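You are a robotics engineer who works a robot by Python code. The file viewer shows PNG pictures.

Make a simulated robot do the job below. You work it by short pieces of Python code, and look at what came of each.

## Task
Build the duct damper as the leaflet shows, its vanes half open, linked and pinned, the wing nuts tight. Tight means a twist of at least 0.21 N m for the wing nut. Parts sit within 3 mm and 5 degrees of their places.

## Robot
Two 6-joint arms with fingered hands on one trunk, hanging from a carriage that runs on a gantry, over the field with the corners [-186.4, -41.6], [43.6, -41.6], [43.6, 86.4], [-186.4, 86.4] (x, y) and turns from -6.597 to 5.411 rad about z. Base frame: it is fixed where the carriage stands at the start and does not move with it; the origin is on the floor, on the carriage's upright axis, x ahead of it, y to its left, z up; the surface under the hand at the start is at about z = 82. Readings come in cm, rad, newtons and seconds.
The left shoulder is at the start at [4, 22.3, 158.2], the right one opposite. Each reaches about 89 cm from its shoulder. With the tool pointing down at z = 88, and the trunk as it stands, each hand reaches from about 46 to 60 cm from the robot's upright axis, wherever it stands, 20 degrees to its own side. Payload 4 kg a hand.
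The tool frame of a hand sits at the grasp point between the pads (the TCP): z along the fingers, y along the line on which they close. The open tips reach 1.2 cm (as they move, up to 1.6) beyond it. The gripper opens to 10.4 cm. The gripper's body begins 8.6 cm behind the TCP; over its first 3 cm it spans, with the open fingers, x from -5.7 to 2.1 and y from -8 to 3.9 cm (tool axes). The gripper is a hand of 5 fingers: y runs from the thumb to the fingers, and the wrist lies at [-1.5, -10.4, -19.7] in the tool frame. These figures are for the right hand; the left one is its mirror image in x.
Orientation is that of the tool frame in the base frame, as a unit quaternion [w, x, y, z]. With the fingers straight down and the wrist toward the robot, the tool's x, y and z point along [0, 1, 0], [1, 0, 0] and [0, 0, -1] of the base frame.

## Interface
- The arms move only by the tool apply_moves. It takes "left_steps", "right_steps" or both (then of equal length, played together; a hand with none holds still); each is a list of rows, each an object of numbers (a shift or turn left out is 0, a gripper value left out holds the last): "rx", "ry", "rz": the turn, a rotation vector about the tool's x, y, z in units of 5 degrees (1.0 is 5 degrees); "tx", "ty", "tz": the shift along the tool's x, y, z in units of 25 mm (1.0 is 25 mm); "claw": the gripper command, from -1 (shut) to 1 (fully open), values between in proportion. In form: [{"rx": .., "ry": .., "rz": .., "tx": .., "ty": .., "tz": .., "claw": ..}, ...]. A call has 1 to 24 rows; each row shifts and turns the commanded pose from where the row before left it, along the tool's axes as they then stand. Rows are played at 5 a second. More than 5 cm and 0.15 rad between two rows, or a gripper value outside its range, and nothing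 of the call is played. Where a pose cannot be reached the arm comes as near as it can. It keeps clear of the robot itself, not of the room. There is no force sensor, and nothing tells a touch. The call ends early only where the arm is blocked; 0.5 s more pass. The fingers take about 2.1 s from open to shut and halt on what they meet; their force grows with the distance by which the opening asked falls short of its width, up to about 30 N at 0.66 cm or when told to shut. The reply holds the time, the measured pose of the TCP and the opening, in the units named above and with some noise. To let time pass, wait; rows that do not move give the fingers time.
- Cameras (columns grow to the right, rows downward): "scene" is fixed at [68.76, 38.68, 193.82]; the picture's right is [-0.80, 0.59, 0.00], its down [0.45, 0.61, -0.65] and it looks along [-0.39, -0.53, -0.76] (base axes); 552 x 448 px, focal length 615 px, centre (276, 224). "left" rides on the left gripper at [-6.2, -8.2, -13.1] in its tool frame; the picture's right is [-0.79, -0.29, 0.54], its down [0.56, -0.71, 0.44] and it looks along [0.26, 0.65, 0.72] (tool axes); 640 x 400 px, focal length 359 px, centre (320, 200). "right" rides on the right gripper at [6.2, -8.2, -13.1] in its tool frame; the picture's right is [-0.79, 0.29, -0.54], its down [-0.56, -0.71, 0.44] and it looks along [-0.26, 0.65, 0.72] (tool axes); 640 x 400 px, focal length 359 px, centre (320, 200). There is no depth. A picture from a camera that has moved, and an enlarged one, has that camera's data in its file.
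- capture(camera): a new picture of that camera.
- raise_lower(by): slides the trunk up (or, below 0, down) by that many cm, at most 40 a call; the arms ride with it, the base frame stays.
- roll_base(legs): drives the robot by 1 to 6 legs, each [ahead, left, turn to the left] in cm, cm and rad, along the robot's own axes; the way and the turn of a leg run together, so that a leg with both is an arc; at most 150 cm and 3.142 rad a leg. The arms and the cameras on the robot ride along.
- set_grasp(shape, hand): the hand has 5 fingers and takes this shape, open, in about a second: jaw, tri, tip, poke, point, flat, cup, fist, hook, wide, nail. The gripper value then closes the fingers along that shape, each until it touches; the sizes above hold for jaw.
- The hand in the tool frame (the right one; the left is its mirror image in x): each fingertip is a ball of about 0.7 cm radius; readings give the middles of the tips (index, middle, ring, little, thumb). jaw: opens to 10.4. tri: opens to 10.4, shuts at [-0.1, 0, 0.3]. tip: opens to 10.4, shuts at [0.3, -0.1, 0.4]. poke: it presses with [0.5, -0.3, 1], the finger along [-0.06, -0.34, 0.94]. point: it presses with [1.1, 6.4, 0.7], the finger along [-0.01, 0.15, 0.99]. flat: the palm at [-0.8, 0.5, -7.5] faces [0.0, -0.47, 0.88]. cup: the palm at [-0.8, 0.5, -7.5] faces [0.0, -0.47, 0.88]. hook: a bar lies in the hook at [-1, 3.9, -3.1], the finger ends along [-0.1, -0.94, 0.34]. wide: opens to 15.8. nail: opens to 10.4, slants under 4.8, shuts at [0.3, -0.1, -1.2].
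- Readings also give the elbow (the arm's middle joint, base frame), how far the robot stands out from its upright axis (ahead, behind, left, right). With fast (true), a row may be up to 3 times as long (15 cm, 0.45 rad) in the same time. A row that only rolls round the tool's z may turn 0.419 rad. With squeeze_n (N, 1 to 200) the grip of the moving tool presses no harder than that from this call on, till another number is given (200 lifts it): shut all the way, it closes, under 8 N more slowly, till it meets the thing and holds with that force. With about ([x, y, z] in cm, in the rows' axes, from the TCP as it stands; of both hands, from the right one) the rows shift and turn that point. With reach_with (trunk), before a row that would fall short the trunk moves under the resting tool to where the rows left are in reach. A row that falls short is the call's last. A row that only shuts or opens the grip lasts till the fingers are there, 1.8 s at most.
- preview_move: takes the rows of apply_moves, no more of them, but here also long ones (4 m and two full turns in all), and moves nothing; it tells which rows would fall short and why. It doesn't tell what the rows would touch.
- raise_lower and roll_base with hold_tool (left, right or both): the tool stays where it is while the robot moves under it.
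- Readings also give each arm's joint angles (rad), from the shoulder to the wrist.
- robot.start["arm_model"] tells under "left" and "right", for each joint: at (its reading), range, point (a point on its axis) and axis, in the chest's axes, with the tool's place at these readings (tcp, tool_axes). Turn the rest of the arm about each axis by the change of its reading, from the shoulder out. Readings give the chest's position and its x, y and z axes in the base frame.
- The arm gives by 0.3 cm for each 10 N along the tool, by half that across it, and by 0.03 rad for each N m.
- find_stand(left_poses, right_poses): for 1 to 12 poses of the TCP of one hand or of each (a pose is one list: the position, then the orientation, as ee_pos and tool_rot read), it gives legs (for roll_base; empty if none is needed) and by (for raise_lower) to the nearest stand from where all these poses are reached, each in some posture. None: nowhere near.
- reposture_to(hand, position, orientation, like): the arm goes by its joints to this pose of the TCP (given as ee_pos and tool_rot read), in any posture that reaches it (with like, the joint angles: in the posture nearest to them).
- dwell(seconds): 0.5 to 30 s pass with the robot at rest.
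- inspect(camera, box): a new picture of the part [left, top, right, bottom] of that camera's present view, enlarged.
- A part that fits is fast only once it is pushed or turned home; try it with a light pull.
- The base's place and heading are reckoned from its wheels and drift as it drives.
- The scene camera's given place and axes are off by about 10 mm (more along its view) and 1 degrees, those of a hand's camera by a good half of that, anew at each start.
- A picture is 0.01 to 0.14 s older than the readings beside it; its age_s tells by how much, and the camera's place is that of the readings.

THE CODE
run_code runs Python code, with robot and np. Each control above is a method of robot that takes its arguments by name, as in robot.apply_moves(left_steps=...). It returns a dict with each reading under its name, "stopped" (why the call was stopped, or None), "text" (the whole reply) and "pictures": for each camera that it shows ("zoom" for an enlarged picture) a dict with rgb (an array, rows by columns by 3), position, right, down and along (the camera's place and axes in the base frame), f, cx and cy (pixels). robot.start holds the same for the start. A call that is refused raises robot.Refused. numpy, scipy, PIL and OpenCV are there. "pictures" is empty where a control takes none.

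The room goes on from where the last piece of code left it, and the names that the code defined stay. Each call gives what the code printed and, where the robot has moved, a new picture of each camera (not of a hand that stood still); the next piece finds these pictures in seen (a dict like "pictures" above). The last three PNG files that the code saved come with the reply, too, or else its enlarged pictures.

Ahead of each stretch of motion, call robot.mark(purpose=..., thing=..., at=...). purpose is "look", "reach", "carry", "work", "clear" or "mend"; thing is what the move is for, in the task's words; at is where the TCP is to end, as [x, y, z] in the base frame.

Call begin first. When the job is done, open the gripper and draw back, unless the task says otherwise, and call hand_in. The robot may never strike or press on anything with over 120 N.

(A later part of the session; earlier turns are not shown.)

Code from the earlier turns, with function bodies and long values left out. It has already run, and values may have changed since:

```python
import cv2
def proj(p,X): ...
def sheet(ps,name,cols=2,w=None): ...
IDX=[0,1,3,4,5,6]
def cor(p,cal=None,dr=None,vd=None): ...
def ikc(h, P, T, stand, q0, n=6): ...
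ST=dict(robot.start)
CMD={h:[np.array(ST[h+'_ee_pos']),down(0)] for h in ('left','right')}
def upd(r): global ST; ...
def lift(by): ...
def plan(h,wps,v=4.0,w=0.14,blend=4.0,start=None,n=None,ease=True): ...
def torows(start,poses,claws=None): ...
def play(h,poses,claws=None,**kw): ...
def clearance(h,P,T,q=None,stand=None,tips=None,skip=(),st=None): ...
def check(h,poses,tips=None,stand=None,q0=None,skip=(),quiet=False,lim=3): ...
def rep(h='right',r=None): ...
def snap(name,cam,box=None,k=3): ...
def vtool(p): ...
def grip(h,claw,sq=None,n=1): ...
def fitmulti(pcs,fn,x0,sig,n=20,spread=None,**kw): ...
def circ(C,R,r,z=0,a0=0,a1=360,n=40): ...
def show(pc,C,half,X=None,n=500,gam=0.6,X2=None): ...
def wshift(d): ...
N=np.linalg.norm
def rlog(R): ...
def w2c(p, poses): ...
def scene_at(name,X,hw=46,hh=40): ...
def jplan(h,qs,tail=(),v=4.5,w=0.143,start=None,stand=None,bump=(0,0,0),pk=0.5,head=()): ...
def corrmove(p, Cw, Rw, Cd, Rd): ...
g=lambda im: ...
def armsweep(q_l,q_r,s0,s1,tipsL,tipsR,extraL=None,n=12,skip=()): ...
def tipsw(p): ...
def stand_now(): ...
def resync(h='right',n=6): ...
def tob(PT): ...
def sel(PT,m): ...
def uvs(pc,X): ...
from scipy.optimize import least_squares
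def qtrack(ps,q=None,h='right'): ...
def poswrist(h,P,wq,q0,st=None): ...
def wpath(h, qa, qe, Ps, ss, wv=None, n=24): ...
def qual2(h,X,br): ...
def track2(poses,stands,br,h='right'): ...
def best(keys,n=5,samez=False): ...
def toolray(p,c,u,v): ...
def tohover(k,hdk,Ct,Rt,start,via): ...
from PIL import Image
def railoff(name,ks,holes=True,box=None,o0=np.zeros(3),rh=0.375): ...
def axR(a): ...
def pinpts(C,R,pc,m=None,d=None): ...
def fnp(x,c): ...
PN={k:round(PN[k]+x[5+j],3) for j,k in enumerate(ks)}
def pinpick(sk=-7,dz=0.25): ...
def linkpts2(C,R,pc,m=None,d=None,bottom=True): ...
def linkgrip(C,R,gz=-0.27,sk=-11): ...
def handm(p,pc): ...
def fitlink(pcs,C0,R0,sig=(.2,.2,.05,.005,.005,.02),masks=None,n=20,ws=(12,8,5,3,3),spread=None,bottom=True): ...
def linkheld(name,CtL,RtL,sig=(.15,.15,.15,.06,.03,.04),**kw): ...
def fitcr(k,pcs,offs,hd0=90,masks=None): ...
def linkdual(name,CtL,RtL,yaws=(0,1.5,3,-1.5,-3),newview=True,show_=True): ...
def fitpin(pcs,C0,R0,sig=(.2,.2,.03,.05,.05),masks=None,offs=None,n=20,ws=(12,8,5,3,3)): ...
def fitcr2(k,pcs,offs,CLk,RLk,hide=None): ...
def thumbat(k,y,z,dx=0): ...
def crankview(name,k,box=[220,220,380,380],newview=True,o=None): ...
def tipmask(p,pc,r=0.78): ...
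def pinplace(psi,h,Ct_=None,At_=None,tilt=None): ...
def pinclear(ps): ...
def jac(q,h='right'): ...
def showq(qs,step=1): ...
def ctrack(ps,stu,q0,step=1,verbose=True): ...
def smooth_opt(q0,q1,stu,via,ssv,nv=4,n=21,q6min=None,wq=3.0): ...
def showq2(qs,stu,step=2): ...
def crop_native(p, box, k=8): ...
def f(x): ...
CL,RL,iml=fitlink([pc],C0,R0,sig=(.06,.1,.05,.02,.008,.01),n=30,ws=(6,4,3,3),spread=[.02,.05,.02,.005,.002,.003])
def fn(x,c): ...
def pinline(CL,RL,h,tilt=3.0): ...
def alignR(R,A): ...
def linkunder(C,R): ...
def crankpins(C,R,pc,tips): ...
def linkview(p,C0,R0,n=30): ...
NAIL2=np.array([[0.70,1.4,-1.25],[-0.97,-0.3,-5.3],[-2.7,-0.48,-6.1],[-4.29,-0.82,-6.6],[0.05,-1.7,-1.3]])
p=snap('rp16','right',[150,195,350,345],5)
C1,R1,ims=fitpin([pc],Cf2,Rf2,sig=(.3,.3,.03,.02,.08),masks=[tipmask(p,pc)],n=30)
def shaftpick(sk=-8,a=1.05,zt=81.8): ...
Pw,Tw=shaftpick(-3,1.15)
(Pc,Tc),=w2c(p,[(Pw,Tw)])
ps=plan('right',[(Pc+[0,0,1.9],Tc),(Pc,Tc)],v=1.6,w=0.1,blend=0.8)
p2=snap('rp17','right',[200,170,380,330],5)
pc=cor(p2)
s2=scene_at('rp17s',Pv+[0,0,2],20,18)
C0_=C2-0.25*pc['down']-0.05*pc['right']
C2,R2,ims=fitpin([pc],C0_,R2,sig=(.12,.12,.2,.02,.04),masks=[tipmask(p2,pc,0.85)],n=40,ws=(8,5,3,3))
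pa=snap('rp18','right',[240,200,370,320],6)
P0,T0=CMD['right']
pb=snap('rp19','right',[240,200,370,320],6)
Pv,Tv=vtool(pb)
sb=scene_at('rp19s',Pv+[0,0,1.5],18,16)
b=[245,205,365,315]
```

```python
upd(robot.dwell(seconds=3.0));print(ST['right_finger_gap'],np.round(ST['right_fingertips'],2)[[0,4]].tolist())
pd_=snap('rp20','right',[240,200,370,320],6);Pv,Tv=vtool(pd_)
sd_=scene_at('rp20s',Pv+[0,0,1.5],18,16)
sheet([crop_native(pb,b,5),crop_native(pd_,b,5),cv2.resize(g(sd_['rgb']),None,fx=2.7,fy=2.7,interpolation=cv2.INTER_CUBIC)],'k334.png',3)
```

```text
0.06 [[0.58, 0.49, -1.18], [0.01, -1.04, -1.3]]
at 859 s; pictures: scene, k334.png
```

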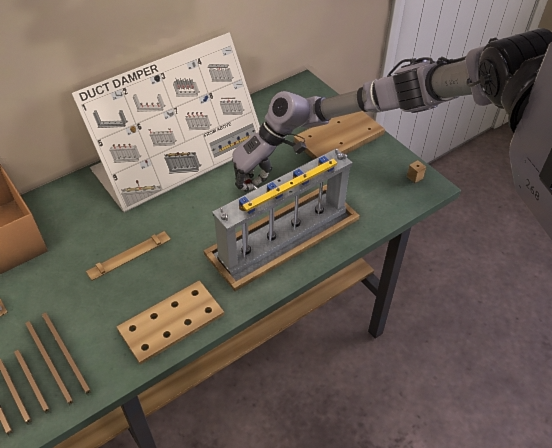

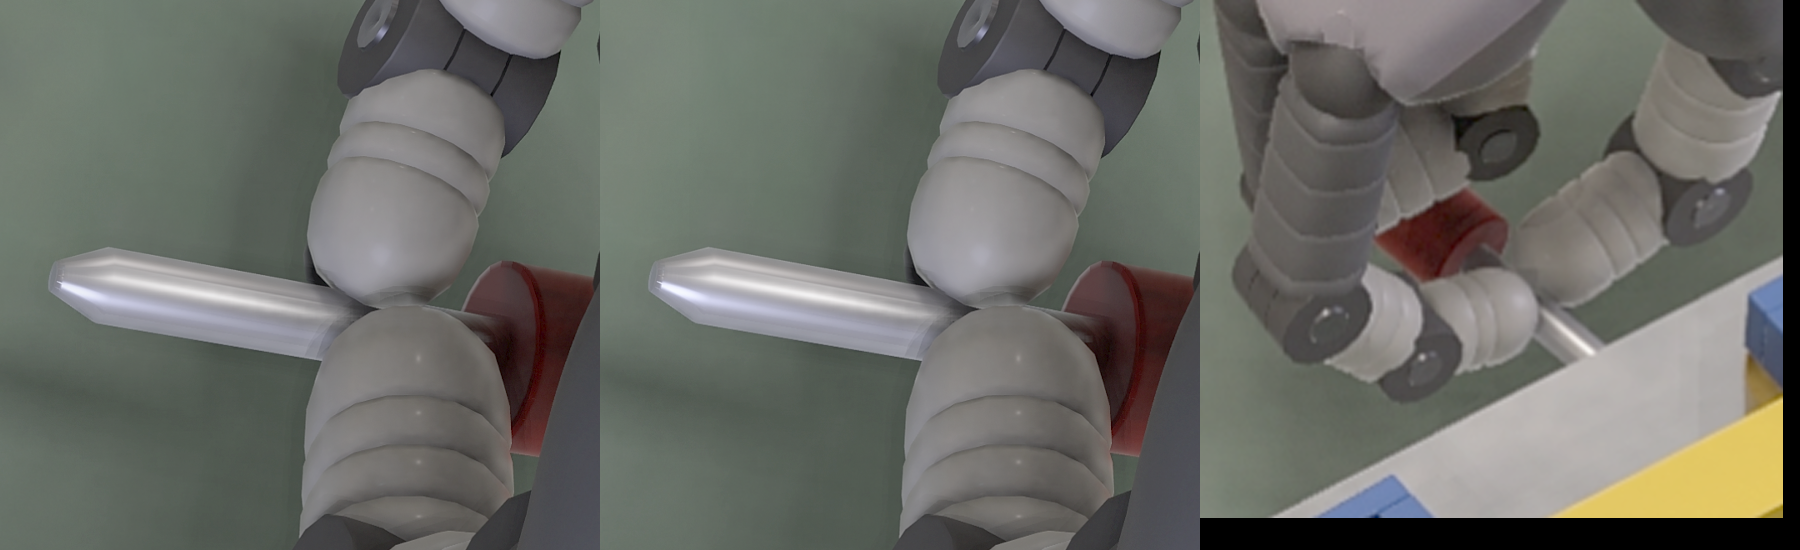

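```python
a_=cv2.cvtColor(crop_native(pb,[250,245,300,285],6),cv2.COLOR_RGB2GRAY).astype(np.float32);b_=cv2.cvtColor(crop_native(pd_,[250,245,300,285],6),cv2.COLOR_RGB2GRAY).astype(np.float32)
print('shift px/6',cv2.findTransformECC(a_,b_,np.eye(2,3,dtype=np.float32),cv2.MOTION_TRANSLATION)[1][:,2])
pc=cor(pd_);sc=cor(sd_);Pv,Tv=vtool(pd_)
def nat2p(p,uv): return np.array([(uv[0]-320)/358.9*p['f']+p['cx'],(uv[1]-200)/358.9*p['f']+p['cy']])
def shaftmask(p,pc):
    t=tipsw(p);P,Tt=vtool(p);cs=[t[4]+Tt@(np.array([0.05,-0.95,-0.5])*k) for k in (0,.5,1,1.5)]+[t[0]];rs=[.84]*4+[.74]
    uv=[proj(pc,c) for c in cs];rr=[r*pc['f']/((c-pc['position'])@pc['along']) for c,r in zip(cs,rs)]
    def mk(q):
        un=(q[:,0]-pc['cx'])/pc['f']*358.9+320;vn=(q[:,1]-pc['cy'])/pc['f']*358.9+200
        return np.any([np.hypot(q[:,0]-a[0],q[:,1]-a[1])<b for a,b in zip(uv,rr)],0)|(un>351-0.3*(vn-290))
    return mk
# start from hand-picked points: tip, and the centre of the head's underside
tipn=(245+54/5,205+276/5);basen=(245+503/5,205+350/5)
def f(x):
    Ct=x[:3];A=np.array([-np.sqrt(1-x[3]**2-x[4]**2),x[3],x[4]]);C=Pv+Tv@Ct;tp=Pv+Tv@(Ct-3.89*A)
    M=Ct+A*((0.3-Ct[0])/A[0])
    return np.r_[(np.array(proj(pc,tp))-nat2p(pd_,tipn))/4,(np.array(proj(pc,C))-nat2p(pd_,basen))/8,(M[1]+0.24)/0.05,(M[2]+0.65)/0.15,x[4]/0.15]
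r=least_squares(f,[-0.8,0.1,-0.7,0.3,0]);x=r.x;A=np.array([-np.sqrt(1-x[3]**2-x[4]**2),x[3],x[4]]);print(x,r.fun.round(1))
C,R,ims=fitpin([pc],Pv+Tv@x[:3],axR(Tv@A),sig=(.12,.12,.12,.08,.08),masks=[shaftmask(pd_,pc)],n=40,ws=(8,5,3,3))
print('tool: underside',(Tv.T@(C-Pv)).round(2),'axis',(Tv.T@R[:,2]).round(3),'tip',(Tv.T@(C-3.89*R[:,2]-Pv)).round(2))
sheet([ims[0],show(sc,C-R[:,2],3.3,pinpts(C,R,sc)[0],600)],'k335.png',2)
```

```text
shift px/6 [-0.17 -0.04]
[-0.79  0.14 -0.99  0.3  -0.18] [ 0.2  0.1 -0.5  0.4  0.5 -0.9 -1.2]
pin q 0.43 [ 10.02 -50.49  84.65] axis [ 0.14 -0.97  0.19] hd -81.7 sd [0.02 0.03 0.03] [1.8 0.8]
tool: underside [-0.85  0.13 -0.99] axis [-0.93  0.3  -0.19] tip [ 2.79 -1.06 -0.26]
at 859 s; pictures: k335.png
```

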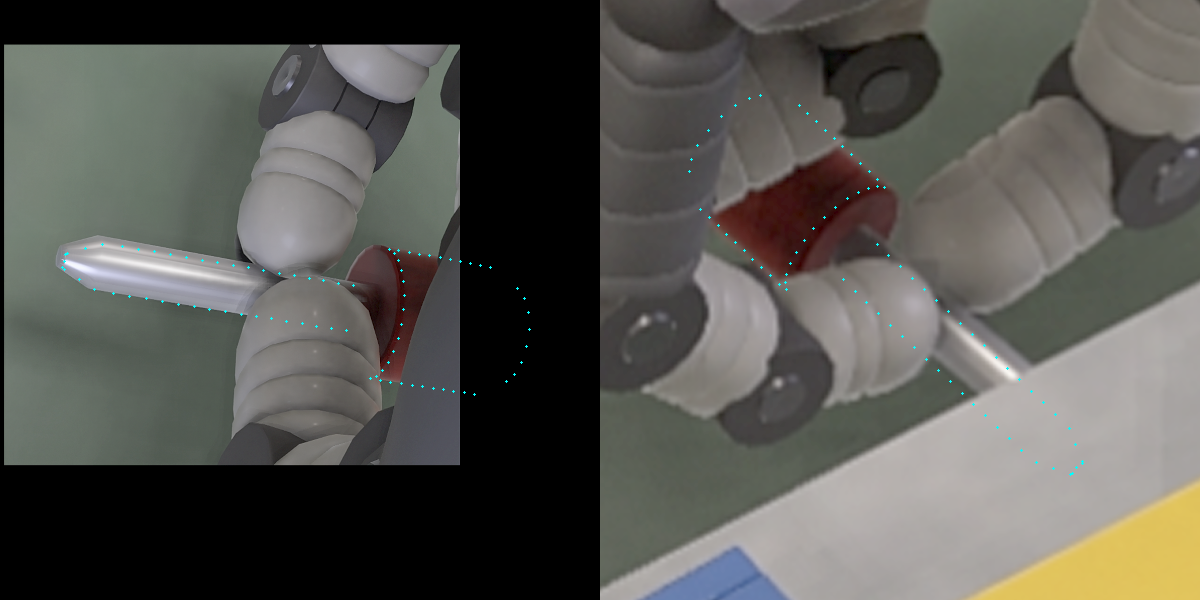

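```python
st=stand_now();stu=(st[0],st[1],st[2],st[3]+21.5)
TIPS_P=np.array(ST['right_fingertips'])
print(armsweep(np.array(ST['left_joint angles']),np.array(ST['right_joint angles']),st,stu,ST['left_fingertips'],TIPS_P,skip=('redpin','table','apron')))
robot.mark(purpose='carry',thing='red pin',at=[12.2,-31.5,103.0])
lift(21.5);rep();resync('right');print(stand_now(),np.round(ST['right_fingertips'],2)[[0,4]].tolist())
pe=snap('rp21','right',[240,200,370,320],6);Pv,Tv=vtool(pe)
se=scene_at('rp21s',Pv+[0,0,1.0],20,18)
sheet([crop_native(pe,b,6),cv2.resize(g(se['rgb']),None,fx=3,fy=3,interpolation=cv2.INTER_CUBIC)],'k336.png',2)
```

```text
[(2.7, 'vane4', 'right', 'cam', np.float64(0.0)), (3.0, 'toprail', 'right', 'cam', np.float64(0.1)), (3.6, 'toprail', 'right', 'cam', np.float64(0.2))]
right t 861.9 P [  9.93 -49.61 105.2 ] dP [-0.12 -0.07 -0.12] dR [-0.15  0.45 -0.04] gap 0.06 q [-0.14  0.89  0.    0.81 -1.21  0.71  1.74]
resync [-0.16 -0.   -0.13] [-0.18  0.43 -0.01] sd [0.04 0.06 0.01]
(-3.04, 20.94, -0.3523335686059373, 160.47) [[0.58, 0.49, -1.18], [0.01, -1.04, -1.3]]
at 862 s; pictures: scene, right, left, k336.png
```

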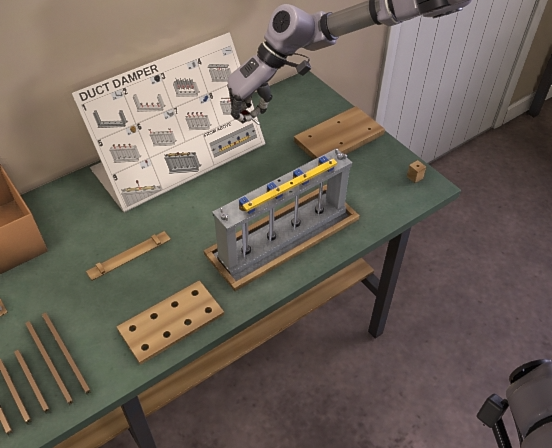

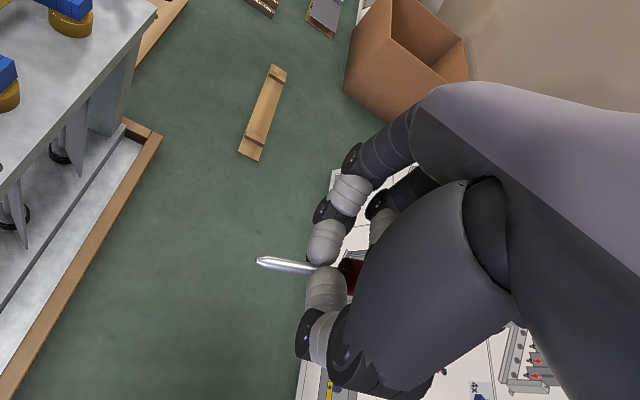

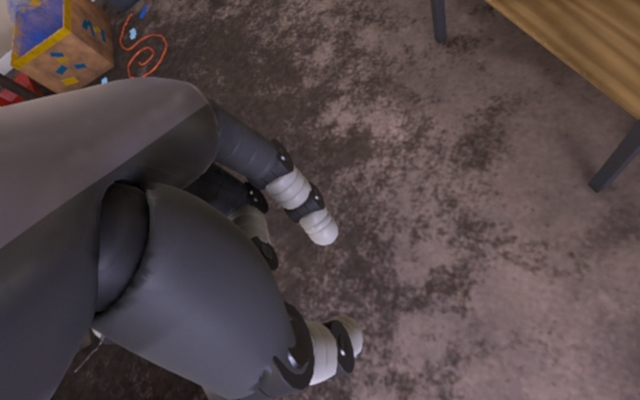

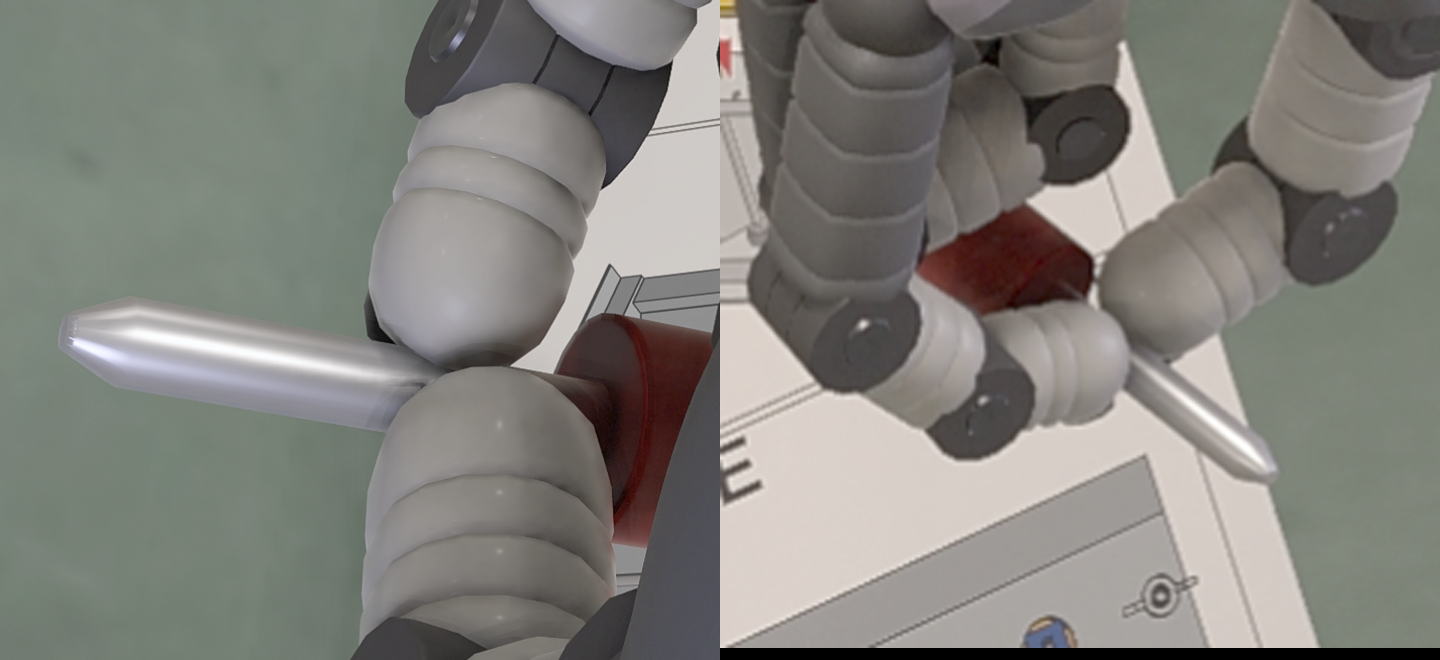

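```python
pc=cor(pe);sc=cor(se)
H=lambda u,v:nat2p(pe,(245+u/6,205+v/6));S_=lambda u,v:np.array([(u-720+.5)/3-.5,(v+.5)/3-.5])
def rayd(c,uv): 
    d=c['along']+c['right']*(uv[0]-c['cx'])/c['f']+c['down']*(uv[1]-c['cy'])/c['f'];return d/N(d)
def linedist(c,uv,C,A):
    n=np.cross(rayd(c,uv),A);return abs((C-c['position'])@n)/N(n)
def ptdist(c,uv,X): return N(np.cross(X-c['position'],rayd(c,uv)))
def circdist(c,uv,C,R,r):
    X=circ(C,R,r,0,n=400)[0];return np.linalg.norm(np.cross(X-c['position'],rayd(c,uv)),axis=1).min()
def perp(c,uv,X):
    d=rayd(c,uv);v=X-c['position'];v=v-d*(v@d);return np.array([v@c['right'],v@c['down']])
# ball outlines in the hand view
def balls_in(c,pts,X,r): return [ptdist(c,uv,X)-r for uv in pts]
idxH=[H(369,280),H(385,330),H(430,362),H(530,350),H(566,305)];thH=[H(500,366),H(440,375),H(400,410),H(560,385),H(595,425)]
idxS=[S_(1131,362),S_(1118,322),S_(1118,400),S_(1085,423)];thS=[S_(1095,285),S_(1110,250),S_(1108,320)]
def f(x):
    Ct=x[:3];At=np.array([-np.sqrt(1-x[3]**2-x[4]**2),x[3],x[4]]);C=Pv+Tv@Ct;A=Tv@At;R=axR(A);rs=x[5];o=sc['right']*x[6]+sc['down']*x[7];I_=Pv+Tv@x[8:11];Th=Pv+Tv@x[11:14];ri,rt=x[14],x[15];Lp=x[16]
    r=[linedist(pc,uv,C,A)-rs for uv in (H(135,296),H(250,318),H(365,341),H(555,374),H(600,383),H(112,386),H(250,409),H(385,432))]
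    r+=[linedist(pc,uv,C,A)-PN['rh'] for uv in (H(620,315),H(712,334),H(615,543),H(643,548))]
    r+=[circdist(pc,uv,C,R,PN['rh']) for uv in (H(608,314),H(556,372),H(578,330))]+[circdist(pc,H(651,410),C+0.03*A,R,PN['rh'])]
    r+=list(perp(pc,H(70,332),C-Lp*A))
    r=list(np.array(r)/0.012)
    s=[linedist(sc,uv,C+o,A)-rs for uv in (S_(1168,362),S_(1255,430),S_(1128,390),S_(1225,468))]+[linedist(sc,uv,C+o,A)-PN['rh'] for uv in (S_(1027,205),S_(1088,255),S_(920,268),S_(962,303))]
    s+=list(perp(sc,S_(1271,473),C+o-Lp*A))+[circdist(sc,uv,C+o,R,PN['rh']) for uv in (S_(1092,272),S_(1020,297),S_(1045,268))]
    s+=balls_in(sc,idxS,I_+o,ri)+balls_in(sc,thS,Th+o,rt)
    r+=list(np.array(s)/0.03)+list(np.array(balls_in(pc,idxH,I_,ri)+balls_in(pc,thH,Th,rt))/0.02)
    r+=list((x[8:11]-[0.58,0.49,-1.18])/0.12)+list((x[11:14]-[0.01,-1.04,-1.3])/0.12)+[(ri-.71)/.02,(rt-.76)/.04,(Lp-3.89)/0.05,x[6]/.2,x[7]/.2]
    return np.array(r)
x0=np.r_[-0.85,0.13,-0.99,0.3,-0.19,0.29,0,0,0.58,0.49,-1.18,0.01,-1.04,-1.3,.71,.76,3.89]
r=least_squares(f,x0,loss='soft_l1');x=r.x;sd=np.sqrt(np.diag(np.linalg.inv(r.jac.T@r.jac)))
print(x.round(3));print(sd.round(3));print(r.fun.round(1))
CtS=x[:3].copy();AtS=np.array([-np.sqrt(1-x[3]**2-x[4]**2),x[3],x[4]]);LP=x[16];print('tip',CtS-LP*AtS)
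PN2=dict(PN,rs=x[5],lt=LP);C=Pv+Tv@CtS;R=axR(Tv@AtS);o=sc['right']*x[6]+sc['down']*x[7]
sheet([show(pc,C-1.5*R[:,2],2.8,pinpts(C,R,pc,PN2)[0],640),show(sc,C+o-R[:,2],3.3,pinpts(C+o,R,sc,PN2)[0],640)],'k337.png',2)
```

```text
[-0.75  0.12 -0.96  0.32 -0.12  0.29  0.02  0.    0.66  0.52 -1.2   0.06 -0.96 -1.37  0.72  0.78  3.86]
[0.03 0.04 0.06 0.   0.01 0.01 0.04 0.04 0.03 0.04 0.06 0.03 0.05 0.06 0.02 0.03 0.03]
[ 0.5  0.1 -0.8  0.4  0.   0.1 -0.1  0.   0.4 -0.  -0.1  0.3  0.3  0.3  0.5  0.2  0.2 -0.1 -0.3  0.1 -0.3 -0.2 -2.6 -3.1 -2.7 -2.3  0.5  0.8  3.3  0.6  1.3
 -0.1  0.6  0.1  1.1  1.1 -0.  -0.8 -0.7  0.6 -0.4 -0.3  0.3 -0.5  0.5  0.   0.2 -0.1  0.7  0.3 -0.1  0.4  0.6 -0.6  0.6  0.5 -0.6  0.1  0. ]
tip [ 2.87 -1.13 -0.49]
at 862 s; pictures: k337.png
```

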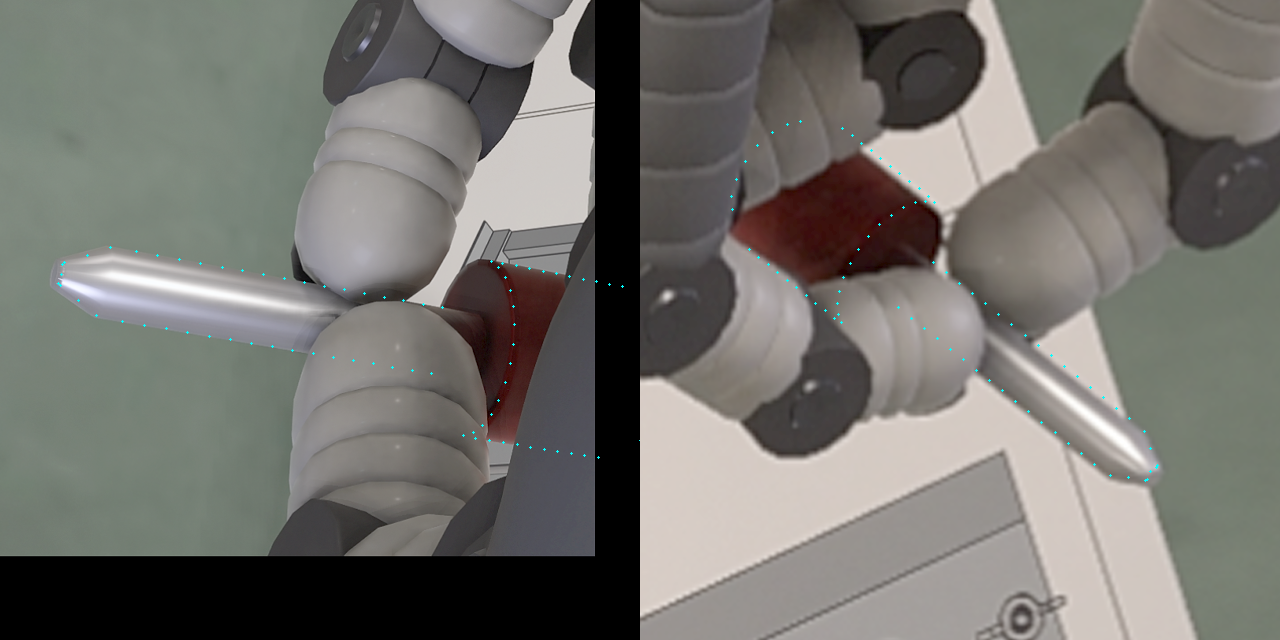

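```python
PN.update(rs=0.293,lt=3.86,rp=0.135,ls=3.45)
CtP,AtP=CtS.copy(),AtS.copy();st=stand_now();TILT=3.5
NOPEN=np.array([[0.68,1.5,-1.1],[-0.97,-0.3,-5.3],[-2.7,-0.48,-6.1],[-4.29,-0.82,-6.6],[0.05,-1.85,-1.27]])
for psi in (-100,-108,-116):
    qs_=[]
    for h in (4.7,2.2):
        P,T=tob(pinplace(psi,h));q,e,_=ikc('right',P,T,st,np.array([-0.3,0.01,0,1.3,0.88,1.07,-2.15]));qs_.append(q)
    print(psi,[a[IDX].round(2).tolist() for a in qs_],e)
    print('   ',clearance('right',P,T,q,st,TIPS_P,skip=('redpin',))[:6])
    print('    open',clearance('right',P,T,q,st,NOPEN,skip=('redpin',))[:6])
```

```text
-100 [[-0.33, 0.02, 1.39, 0.99, 1.0, -2.08], [-0.26, 0.01, 1.23, 0.94, 1.06, -1.98]] 0.005978503052951341
    [(0.1, 'linkT', 'nailj'), (0.2, 'pinT2', 'nailj'), (0.9, 'crankT3', 'nailj'), (1.2, 'crankT2', 'nailj'), (1.2, 'pinT3', 'nailj'), (2.5, 'shaft2', 'nailj')]
    open [(-0.0, 'linkT', 'tip4'), (-0.0, 'pinT2', 'nailj'), (0.6, 'crankT3', 'nailj'), (0.8, 'pinT3', 'nailj'), (1.3, 'crankT2', 'nailj'), (2.2, 'shaft2', 'tip0')]
-108 [[-0.27, -0.01, 1.37, 1.08, 1.1, -2.17], [-0.2, -0.01, 1.2, 1.04, 1.15, -2.08]] 6.673553368610171e-06
    [(-0.1, 'pinT2', 'nailj'), (0.2, 'linkT', 'nailj'), (1.2, 'crankT2', 'nailj'), (1.2, 'crankT3', 'nailj'), (1.5, 'pinT3', 'nailj'), (2.3, 'shaft2', 'nailj')]
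    open [(-0.0, 'linkT', 'tip4'), (-0.0, 'pinT2', 'nailj'), (0.9, 'crankT3', 'nailj'), (1.2, 'pinT3', 'nailj'), (1.3, 'crankT2', 'nailj'), (2.0, 'shaft2', 'nailj')]
-116 [[-0.2, -0.03, 1.32, 1.16, 1.21, -2.25], [-0.14, -0.02, 1.15, 1.13, 1.25, -2.15]] 6.439725299081501e-05
    [(-0.2, 'pinT2', 'nailj'), (0.3, 'linkT', 'tip4'), (1.2, 'crankT2', 'nailj'), (1.5, 'crankT3', 'nailj'), (1.8, 'pinT3', 'nailj'), (2.0, 'shaft2', 'nailj')]
    open [(-0.0, 'pinT2', 'nailj'), (0.1, 'linkT', 'tip4'), (1.2, 'crankT3', 'nailj'), (1.3, 'crankT2', 'nailj'), (1.4, 'pinT3', 'tip4'), (1.8, 'shaft2', 'nailj')]
at 862 s; pictures: none, as the robot has not moved
```

```python
PSI=-102
Pe,Te=tob(pinplace(PSI,7.2));P0,T0=CMD['right'];qa,_,_=ikc('right',P0,T0,st,np.array(ST['right_joint angles']))
qe1,e,_=ikc('right',Pe,Te,st,np.array([-0.38,0.02,0,1.5,1.0,1.0,-2.2]));print(Pe,qe1)
Q3,c=smooth_opt(qa,qe1,st,[np.array([10.6,-45,109.5]),np.array([11.6,-36.5,110.6])],[0.3,0.7],q6min=0.5)
psB=jplan('right',list(Q3),tail=[tob(pinplace(PSI,4.7))],v=3.4,w=0.125)
tr=ctrack(psB,st,qa,step=2);print(pinclear(psB[:-3])[:3],len(psB),np.abs(np.diff(tr,axis=0)).max())
check('right',psB,TIPS_P,skip=('redpin',),lim=4)
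print([ (a[0]+a[1]@(CtP-3.86*AtP)).round(1).tolist() for a in psB[-7:]])
print(robot.preview_move(right_steps=torows(CMD['right'],psB+[tob(pinplace(PSI,2.2))]))['text'][:40])
```

```text
[ 12.09 -31.61 108.18] [-0.37  0.01  0.    1.53  1.07  0.98 -2.19]
0 [-0.2   0.88  0.86 -1.1   0.67  1.63] e0.00 [ 10.1 -49.4 105.3] pin [ 0.18 -0.97  0.17] (14.0, 'toprail', 'tip0') det 1.15
2 [-0.31  0.84  0.95 -0.65  0.56  1.13] e0.00 [ 10.1 -49.2 105.8] pin [ 0.19 -0.92  0.34] (13.4, 'pinT4', 'cam') det 1.02
4 [-0.43  0.79  1.1  -0.15  0.5   0.55] e0.00 [  9.7 -48.6 106.8] pin [ 0.14 -0.84  0.52] (10.5, 'nutL', 'cam') det 0.83
6 [-0.53  0.75  1.31  0.37  0.49 -0.09] e0.00 [ 10.2 -46.6 108.3] pin [ 0.05 -0.74  0.68] (7.6, 'nutL', 'cam') det 0.68
8 [-0.62  0.67  1.56  0.86  0.51 -0.79] e0.00 [ 10.8 -42.8 109.5] pin [-0.06 -0.58  0.81] (4.3, 'pinT4', 'cam') det 0.69
10 [-0.64  0.54  1.74  1.17  0.57 -1.41] e0.00 [ 11.4 -38.3 110.1] pin [-0.12 -0.41  0.9 ] (5.4, 'linkT', 'cam') det 0.85
12 [-0.6   0.34  1.79  1.24  0.64 -1.8 ] e0.00 [ 11.8 -34.9 110. ] pin [-0.13 -0.25  0.96] (5.7, 'pinT3', 'nailj') det 1.07
14 [-0.51  0.17  1.72  1.19  0.76 -2.03] e0.00 [ 11.9 -33.2 109.3] pin [-0.1  -0.1   0.99] (4.8, 'pinT3', 'nailj') det 1.39
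16 [-0.4   0.04  1.58  1.09  0.93 -2.17] e0.00 [ 12.  -32.  108.4] pin [-0.02  0.03  1.  ] (4.1, 'pinT3', 'nailj') det 1.85
18 [-0.32  0.01  1.39  1.01  1.02 -2.1 ] e0.01 [ 12.1 -31.8 105.7] pin [0.   0.06 1.  ] (2.1, 'pinT3', 'nailj') det 2.12
[(3.6, 'linkT', 15), (4.1, 'pinT3', 15), (4.2, 'linkT', 14)] 19 0.35697785380577995
rows 19 ikerr 0.01 maxdq 0.36 qend [-0.32  0.01  0.    1.39  1.01  1.02 -2.1 ] min|q6| 0.49 margin 0.41(j2) [(2.1, 'pinT3', 'nailj', 18), (2.2, 'linkT', 'nailj', 18), (2.4, 'pinT2', 'nailj', 18), (2.9, 'crankT3', 'nailj', 18), (3.6, 'crankT2', 'nailj', 18)]
[[11.9, -33.4, 107.2], [12.0, -32.5, 106.9], [12.1, -32.1, 106.4], [12.0, -31.7, 105.8], [12.1, -31.2, 105.3], [12.1, -31.0, 103.8], [12.1, -31.1, 102.6]]
every row is in reach
right fingertips a
at 862 s; pictures: scene
```

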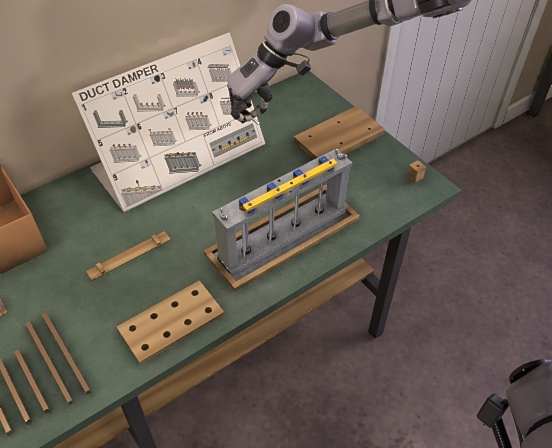

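```python
last=psB[-1];psB2=psB[:-1]+[(last[0]+[0,0,0.4],last[1]),last]
play('right',psB2);rep();print(np.round(ST['right_fingertips'],2)[[0,4]].tolist())
p20=snap('rp22','right',[100,0,400,400],3);pz=snap('rp22z','right',[240,200,370,320],6);s20=snap('rp22s','scene',[255,135,330,205],6)
sheet([crop_native(pe,b,6),crop_native(pz,b,6),cv2.resize(g(s20['rgb']),None,fx=1.5,fy=1.5)],'k338.png',3)
```

```text
right t 866.3 P [ 12.15 -31.85 105.78] dP [ 0.06 -0.09  0.09] dR [ 0.1  -0.15 -0.04] gap 0.06 q [-0.31  0.01  0.    1.39  1.02  1.02 -2.1 ]
[[0.64, 0.4, -1.18], [0.12, -0.95, -1.28]]
at 866 s; pictures: scene, right
```

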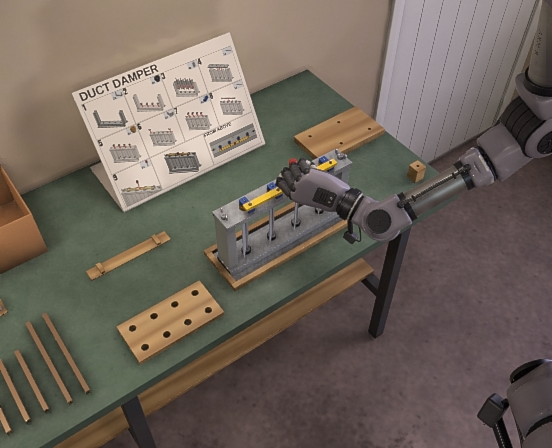

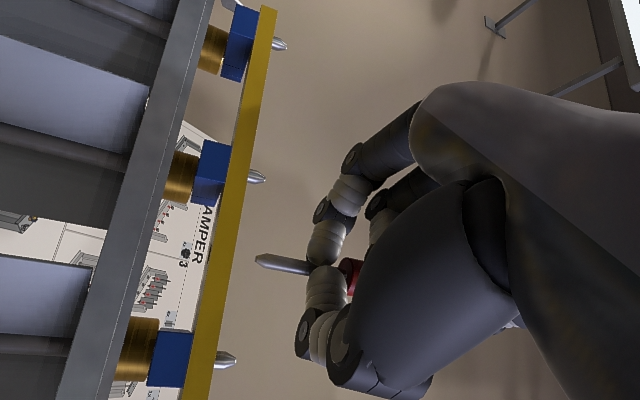

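```python
pc=cor(p20);Pv,Tv=vtool(p20)
CL4,RL4,im=linkview(p20,CL,RL,n=60)
C=Pv+Tv@CtP;R=axR(Tv@AtP)
for u,v in uvs(pc,pinpts(C,R,pc)[0]): cv2.circle(im,(int(round(u)),int(round(v))),1,(0,255,255),-1)
Image.fromarray(im).save('k339.png')
print('tip - hole top',C-PN['lt']*R[:,2]-CL4,R[:,2])
sheet([crop_native(pe,b,6),crop_native(pz,b,6)],'k340.png',2)
```

```text
link q 0.91 [ 12.1  -31.11 101.7 ] [ 0.25  0.03 -0.32] sd [0.01 0.03 0.01]
tip - hole top [ 0.08 -0.08  1.04] [-0.    0.06  1.  ]
at 866 s; pictures: k339.png, k340.png
```

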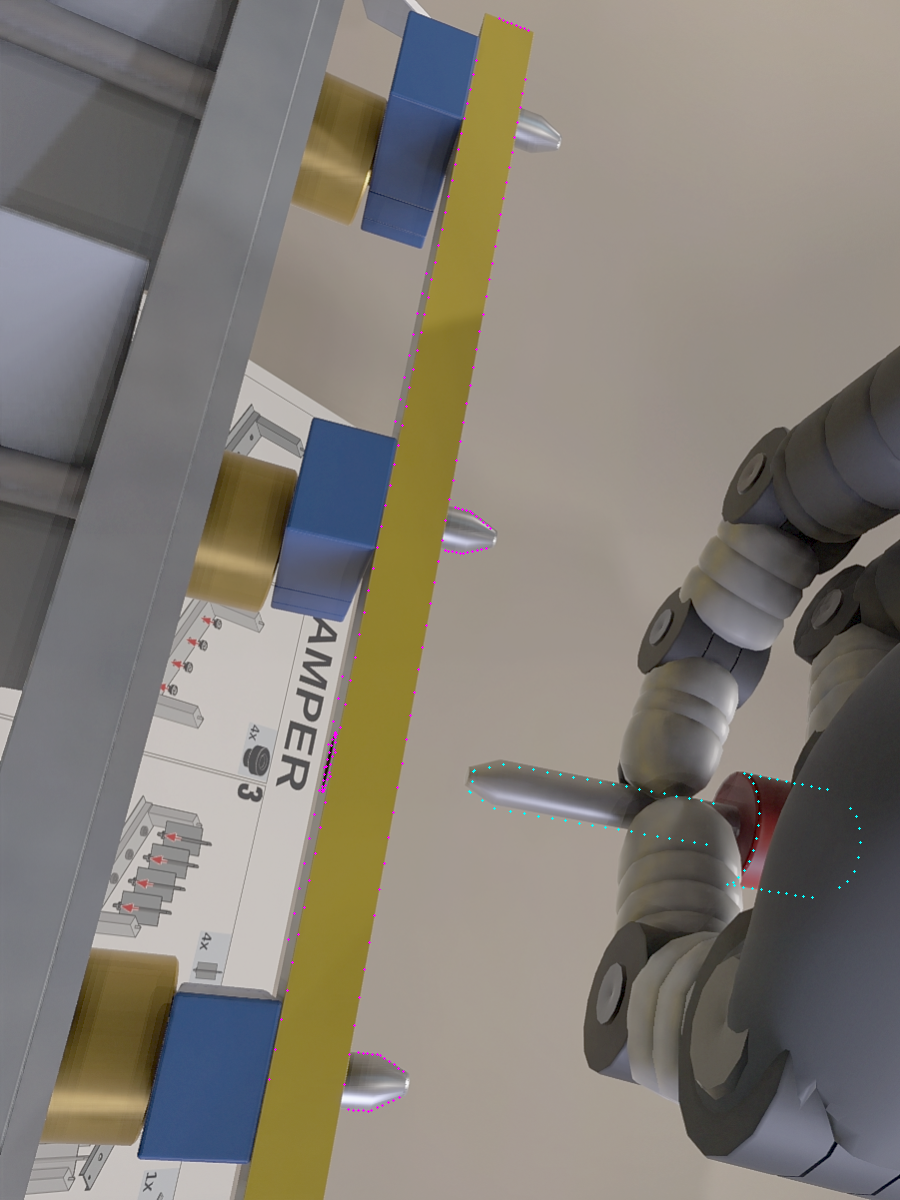

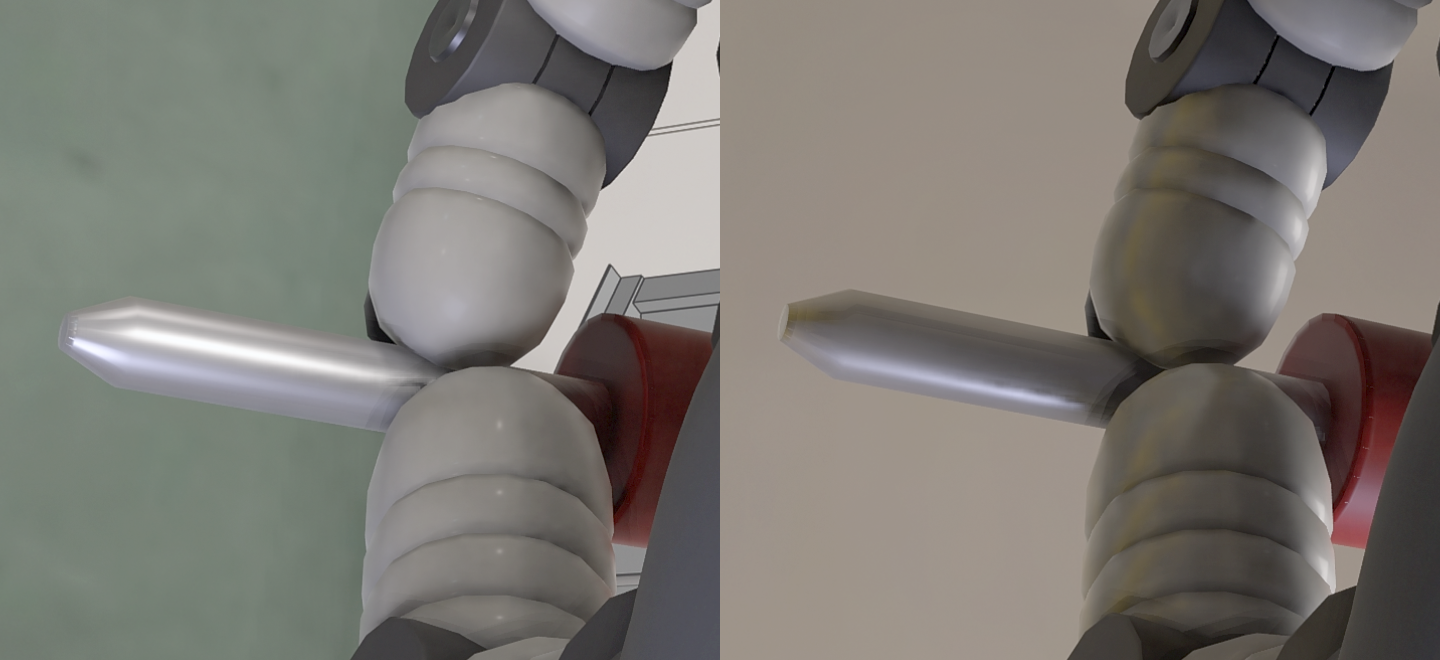

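```python
pcz=cor(pz);Pz,Tz=vtool(pz)
tipw=Pz+Tz@(CtP-PN['lt']*AtP);d_=rayd(pcz,nat2p(pz,(245+(788-720)/6,205+323/6)));tipw2=pcz['position']+d_*((tipw-pcz['position'])@d_)
tip_t=Tz.T@(tipw2-Pz);At2=CtP-tip_t;At2/=N(At2);print(tip_t,At2)
C=Pv+Tv@CtP;R=axR(Tv@At2);print('tip - hole',C-PN['lt']*R[:,2]-CL4,R[:,2])
sc=cor(s20)
def fn(x,c): 
    L=linkpts2(CL+x,RL,c);X0=linkpts2(CL,RL,c)[0];return sel(L,(X0[:,0]>15.5)|(X0[:,0]<6))
s20b=snap('rp22b','scene',[225,145,345,220],6);scb=cor(s20b)
xo2,q,sd=fitmulti([scb],fn,np.zeros(3),[.2,.2,.002],n=20,spread=[.06,.06,0],gmin=0.008,ws=(8,5,3,3));print('scene offset',xo2,q)
off=(CL+xo2)-CL4;ray2=C-pc['position'];ray2/=N(ray2);ims=[]
for d_ in (-0.1,0,0.1):
    Cc=C+off+ray2*d_;X=np.r_[circ(Cc,R,PN['rt'],PN['ht'],0,n=30)[0],circ(Cc,R,PN['rh'],PN['hh'],0,n=30)[0],circ(Cc,R,PN['rh'],0,0,n=30)[0]]
    ims.append(show(sc,Cc+[0,0,1.3],1.6,X,450))
sheet(ims,'k341.png',3)
```

```text
[ 2.91 -1.09 -0.5 ] [-0.94  0.31 -0.12]
tip - hole [ 0.13 -0.07  1.04] [-0.02  0.06  1.  ]
scene offset [-0.01  0.03 -0.  ] 0.8980891719745223
at 866 s; pictures: k341.png
```

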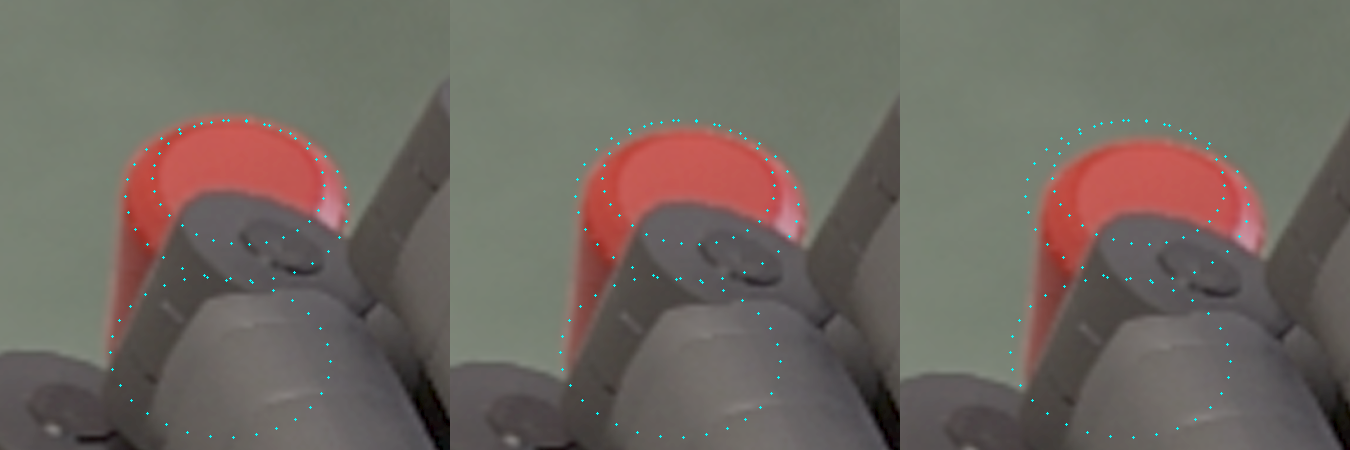

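```python
CtP=Tv.T@(C-0.06*ray2-Pv);AtP=At2.copy()
Cn=Pv+Tv@CtP;Rn=axR(Tv@AtP)
Cd,A=pinline(CL4,RL4,4.15,3.5);Pn,Tn=corrmove(p20,Cn,Rn,Cd,alignR(Rn,A));P0,T0=CMD['right'];print(Pn-P0,np.degrees(rlog(Tn@T0.T)))
play('right',[(Pn+[0,0,0.3],Tn),(Pn,Tn)]);rep()
def pinstate(name):
    p=snap(name,'right',[100,0,400,400],3);pz=snap(name+'z','right',[200,200,370,320],5);pc=cor(p);Pv,Tv=vtool(p)
    CLn,RLn,im=linkview(p,CL4,RL4,n=40);C=Pv+Tv@CtP;R=axR(Tv@AtP)
    for u,v in uvs(pc,pinpts(C,R,pc)[0]): cv2.circle(im,(int(round(u)),int(round(v))),1,(0,255,255),-1)
    print('tip - hole top',(C-PN['lt']*R[:,2]-CLn).round(3),R[:,2].round(3),'tips',p['tips'][[0,4]].tolist())
    return p,pz,CLn,RLn,im
p21,pz21,CL5,RL5,im=pinstate('rp23')
sheet([im[400:1100,200:900],crop_native(pz21,[215,205,365,315],6)],'k342.png',2)
```

```text
[-0.08  0.03 -0.71] [-0.16  0.92 -0.06]
right t 866.9 P [ 12.09 -31.84 105.1 ] dP [ 0.08 -0.11  0.13] dR [ 0.09 -0.39  0.01] gap 0.06 q [-0.3   0.01  0.    1.35  1.    1.03 -2.09]
link q 0.95 [ 12.12 -31.14 101.74] [-0.03 -0.11 -0.1 ] sd [0.01 0.03 0.01]
tip - hole top [0.01 0.01 0.28] [-0.    0.06  1.  ] tips [[0.64, 0.4, -1.18], [0.12, -0.95, -1.28]]
at 867 s; pictures: scene, right, k342.png
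```

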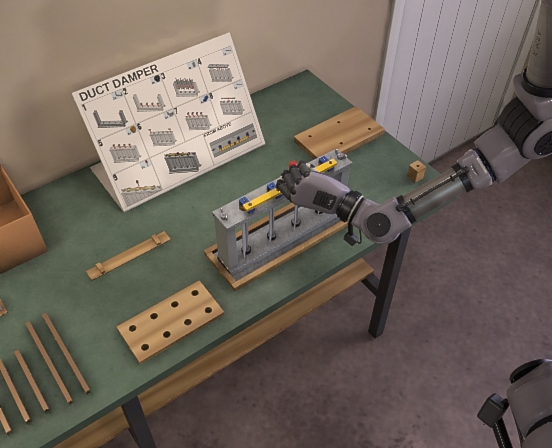

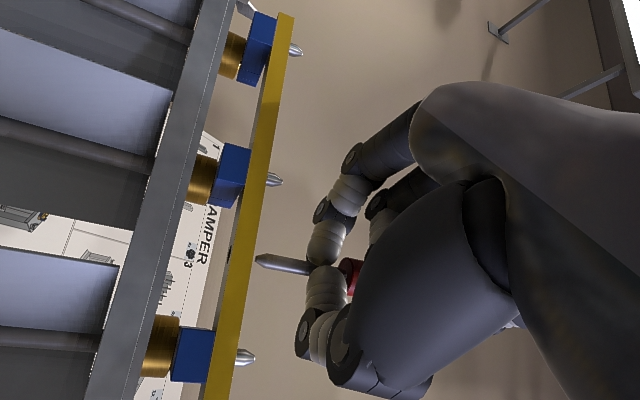

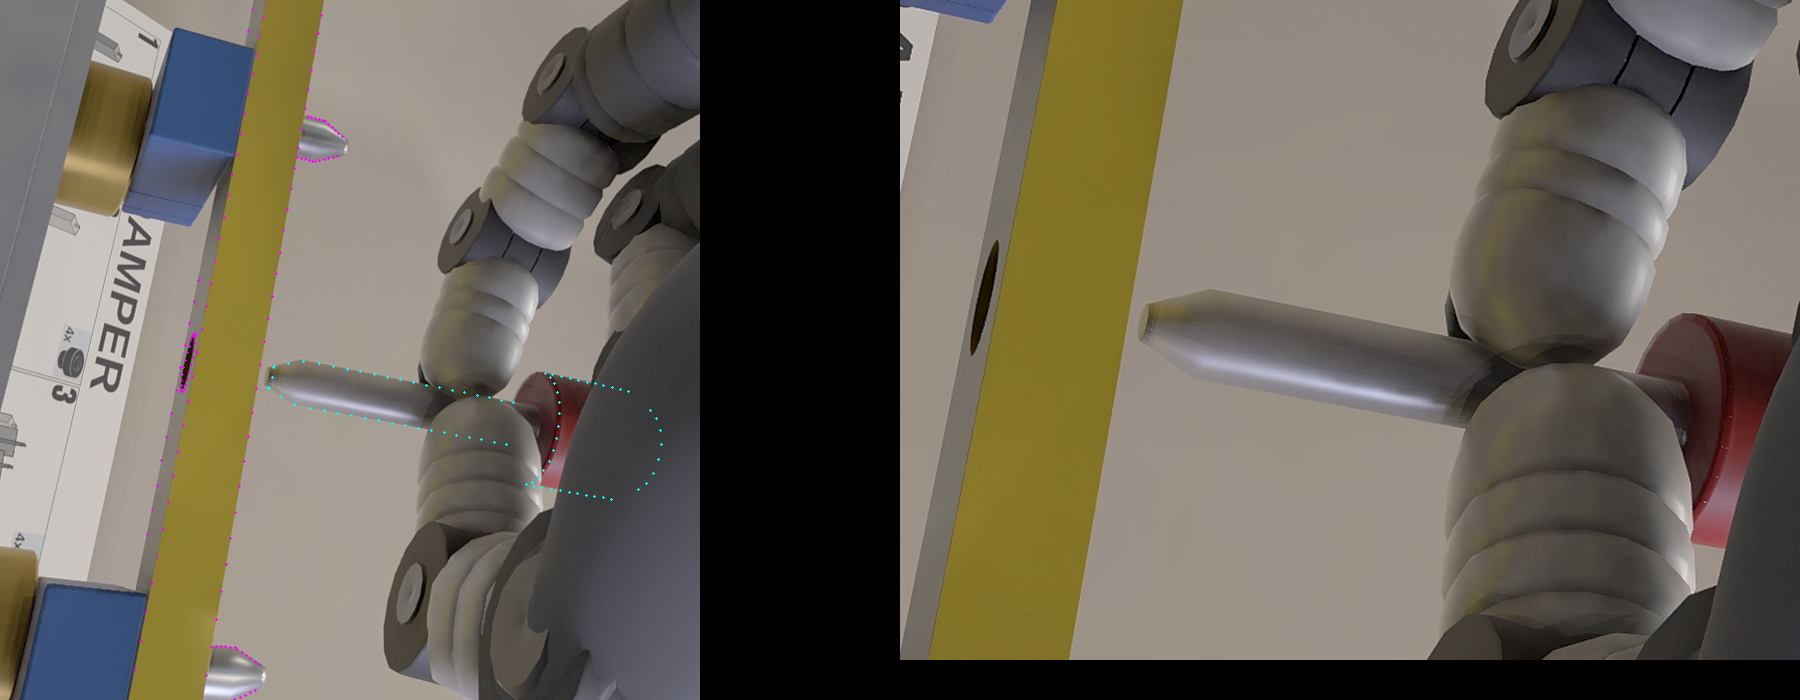

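```python
robot.mark(purpose='work',thing='red pin',at=[12.1,-31.9,103.2])
A=np.array([0,np.sin(np.radians(3.5)),np.cos(np.radians(3.5))]);P0,T0=CMD['right'];dA=wshift(A)
print(dA)
play('right',[(P0-dA*0.25,T0),(P0-dA*0.5,T0),(P0-dA*0.72,T0)]);rep()
p22,pz22,CL6,RL6,im=pinstate('rp24')
sheet([im[400:1100,200:900],crop_native(pz22,[215,205,365,315],6)],'k343.png',2)
```

```text
[0.   0.06 1.  ]
right t 868.0 P [ 11.95 -31.93 104.39] dP [-0.06 -0.15  0.13] dR [ 0.14 -0.39  0.04] gap 0.06 q [-0.28  0.01  0.    1.3   0.99  1.05 -2.06]
link q 0.95 [ 11.98 -31.2  101.75] [-0.08 -0.08 -0.03] sd [0.01 0.03 0.01]
tip - hole top [ 0.01 -0.02 -0.44] [-0.    0.06  1.  ] tips [[0.64, 0.4, -1.18], [0.12, -0.95, -1.28]]
at 868 s; pictures: scene, right, k343.png
```

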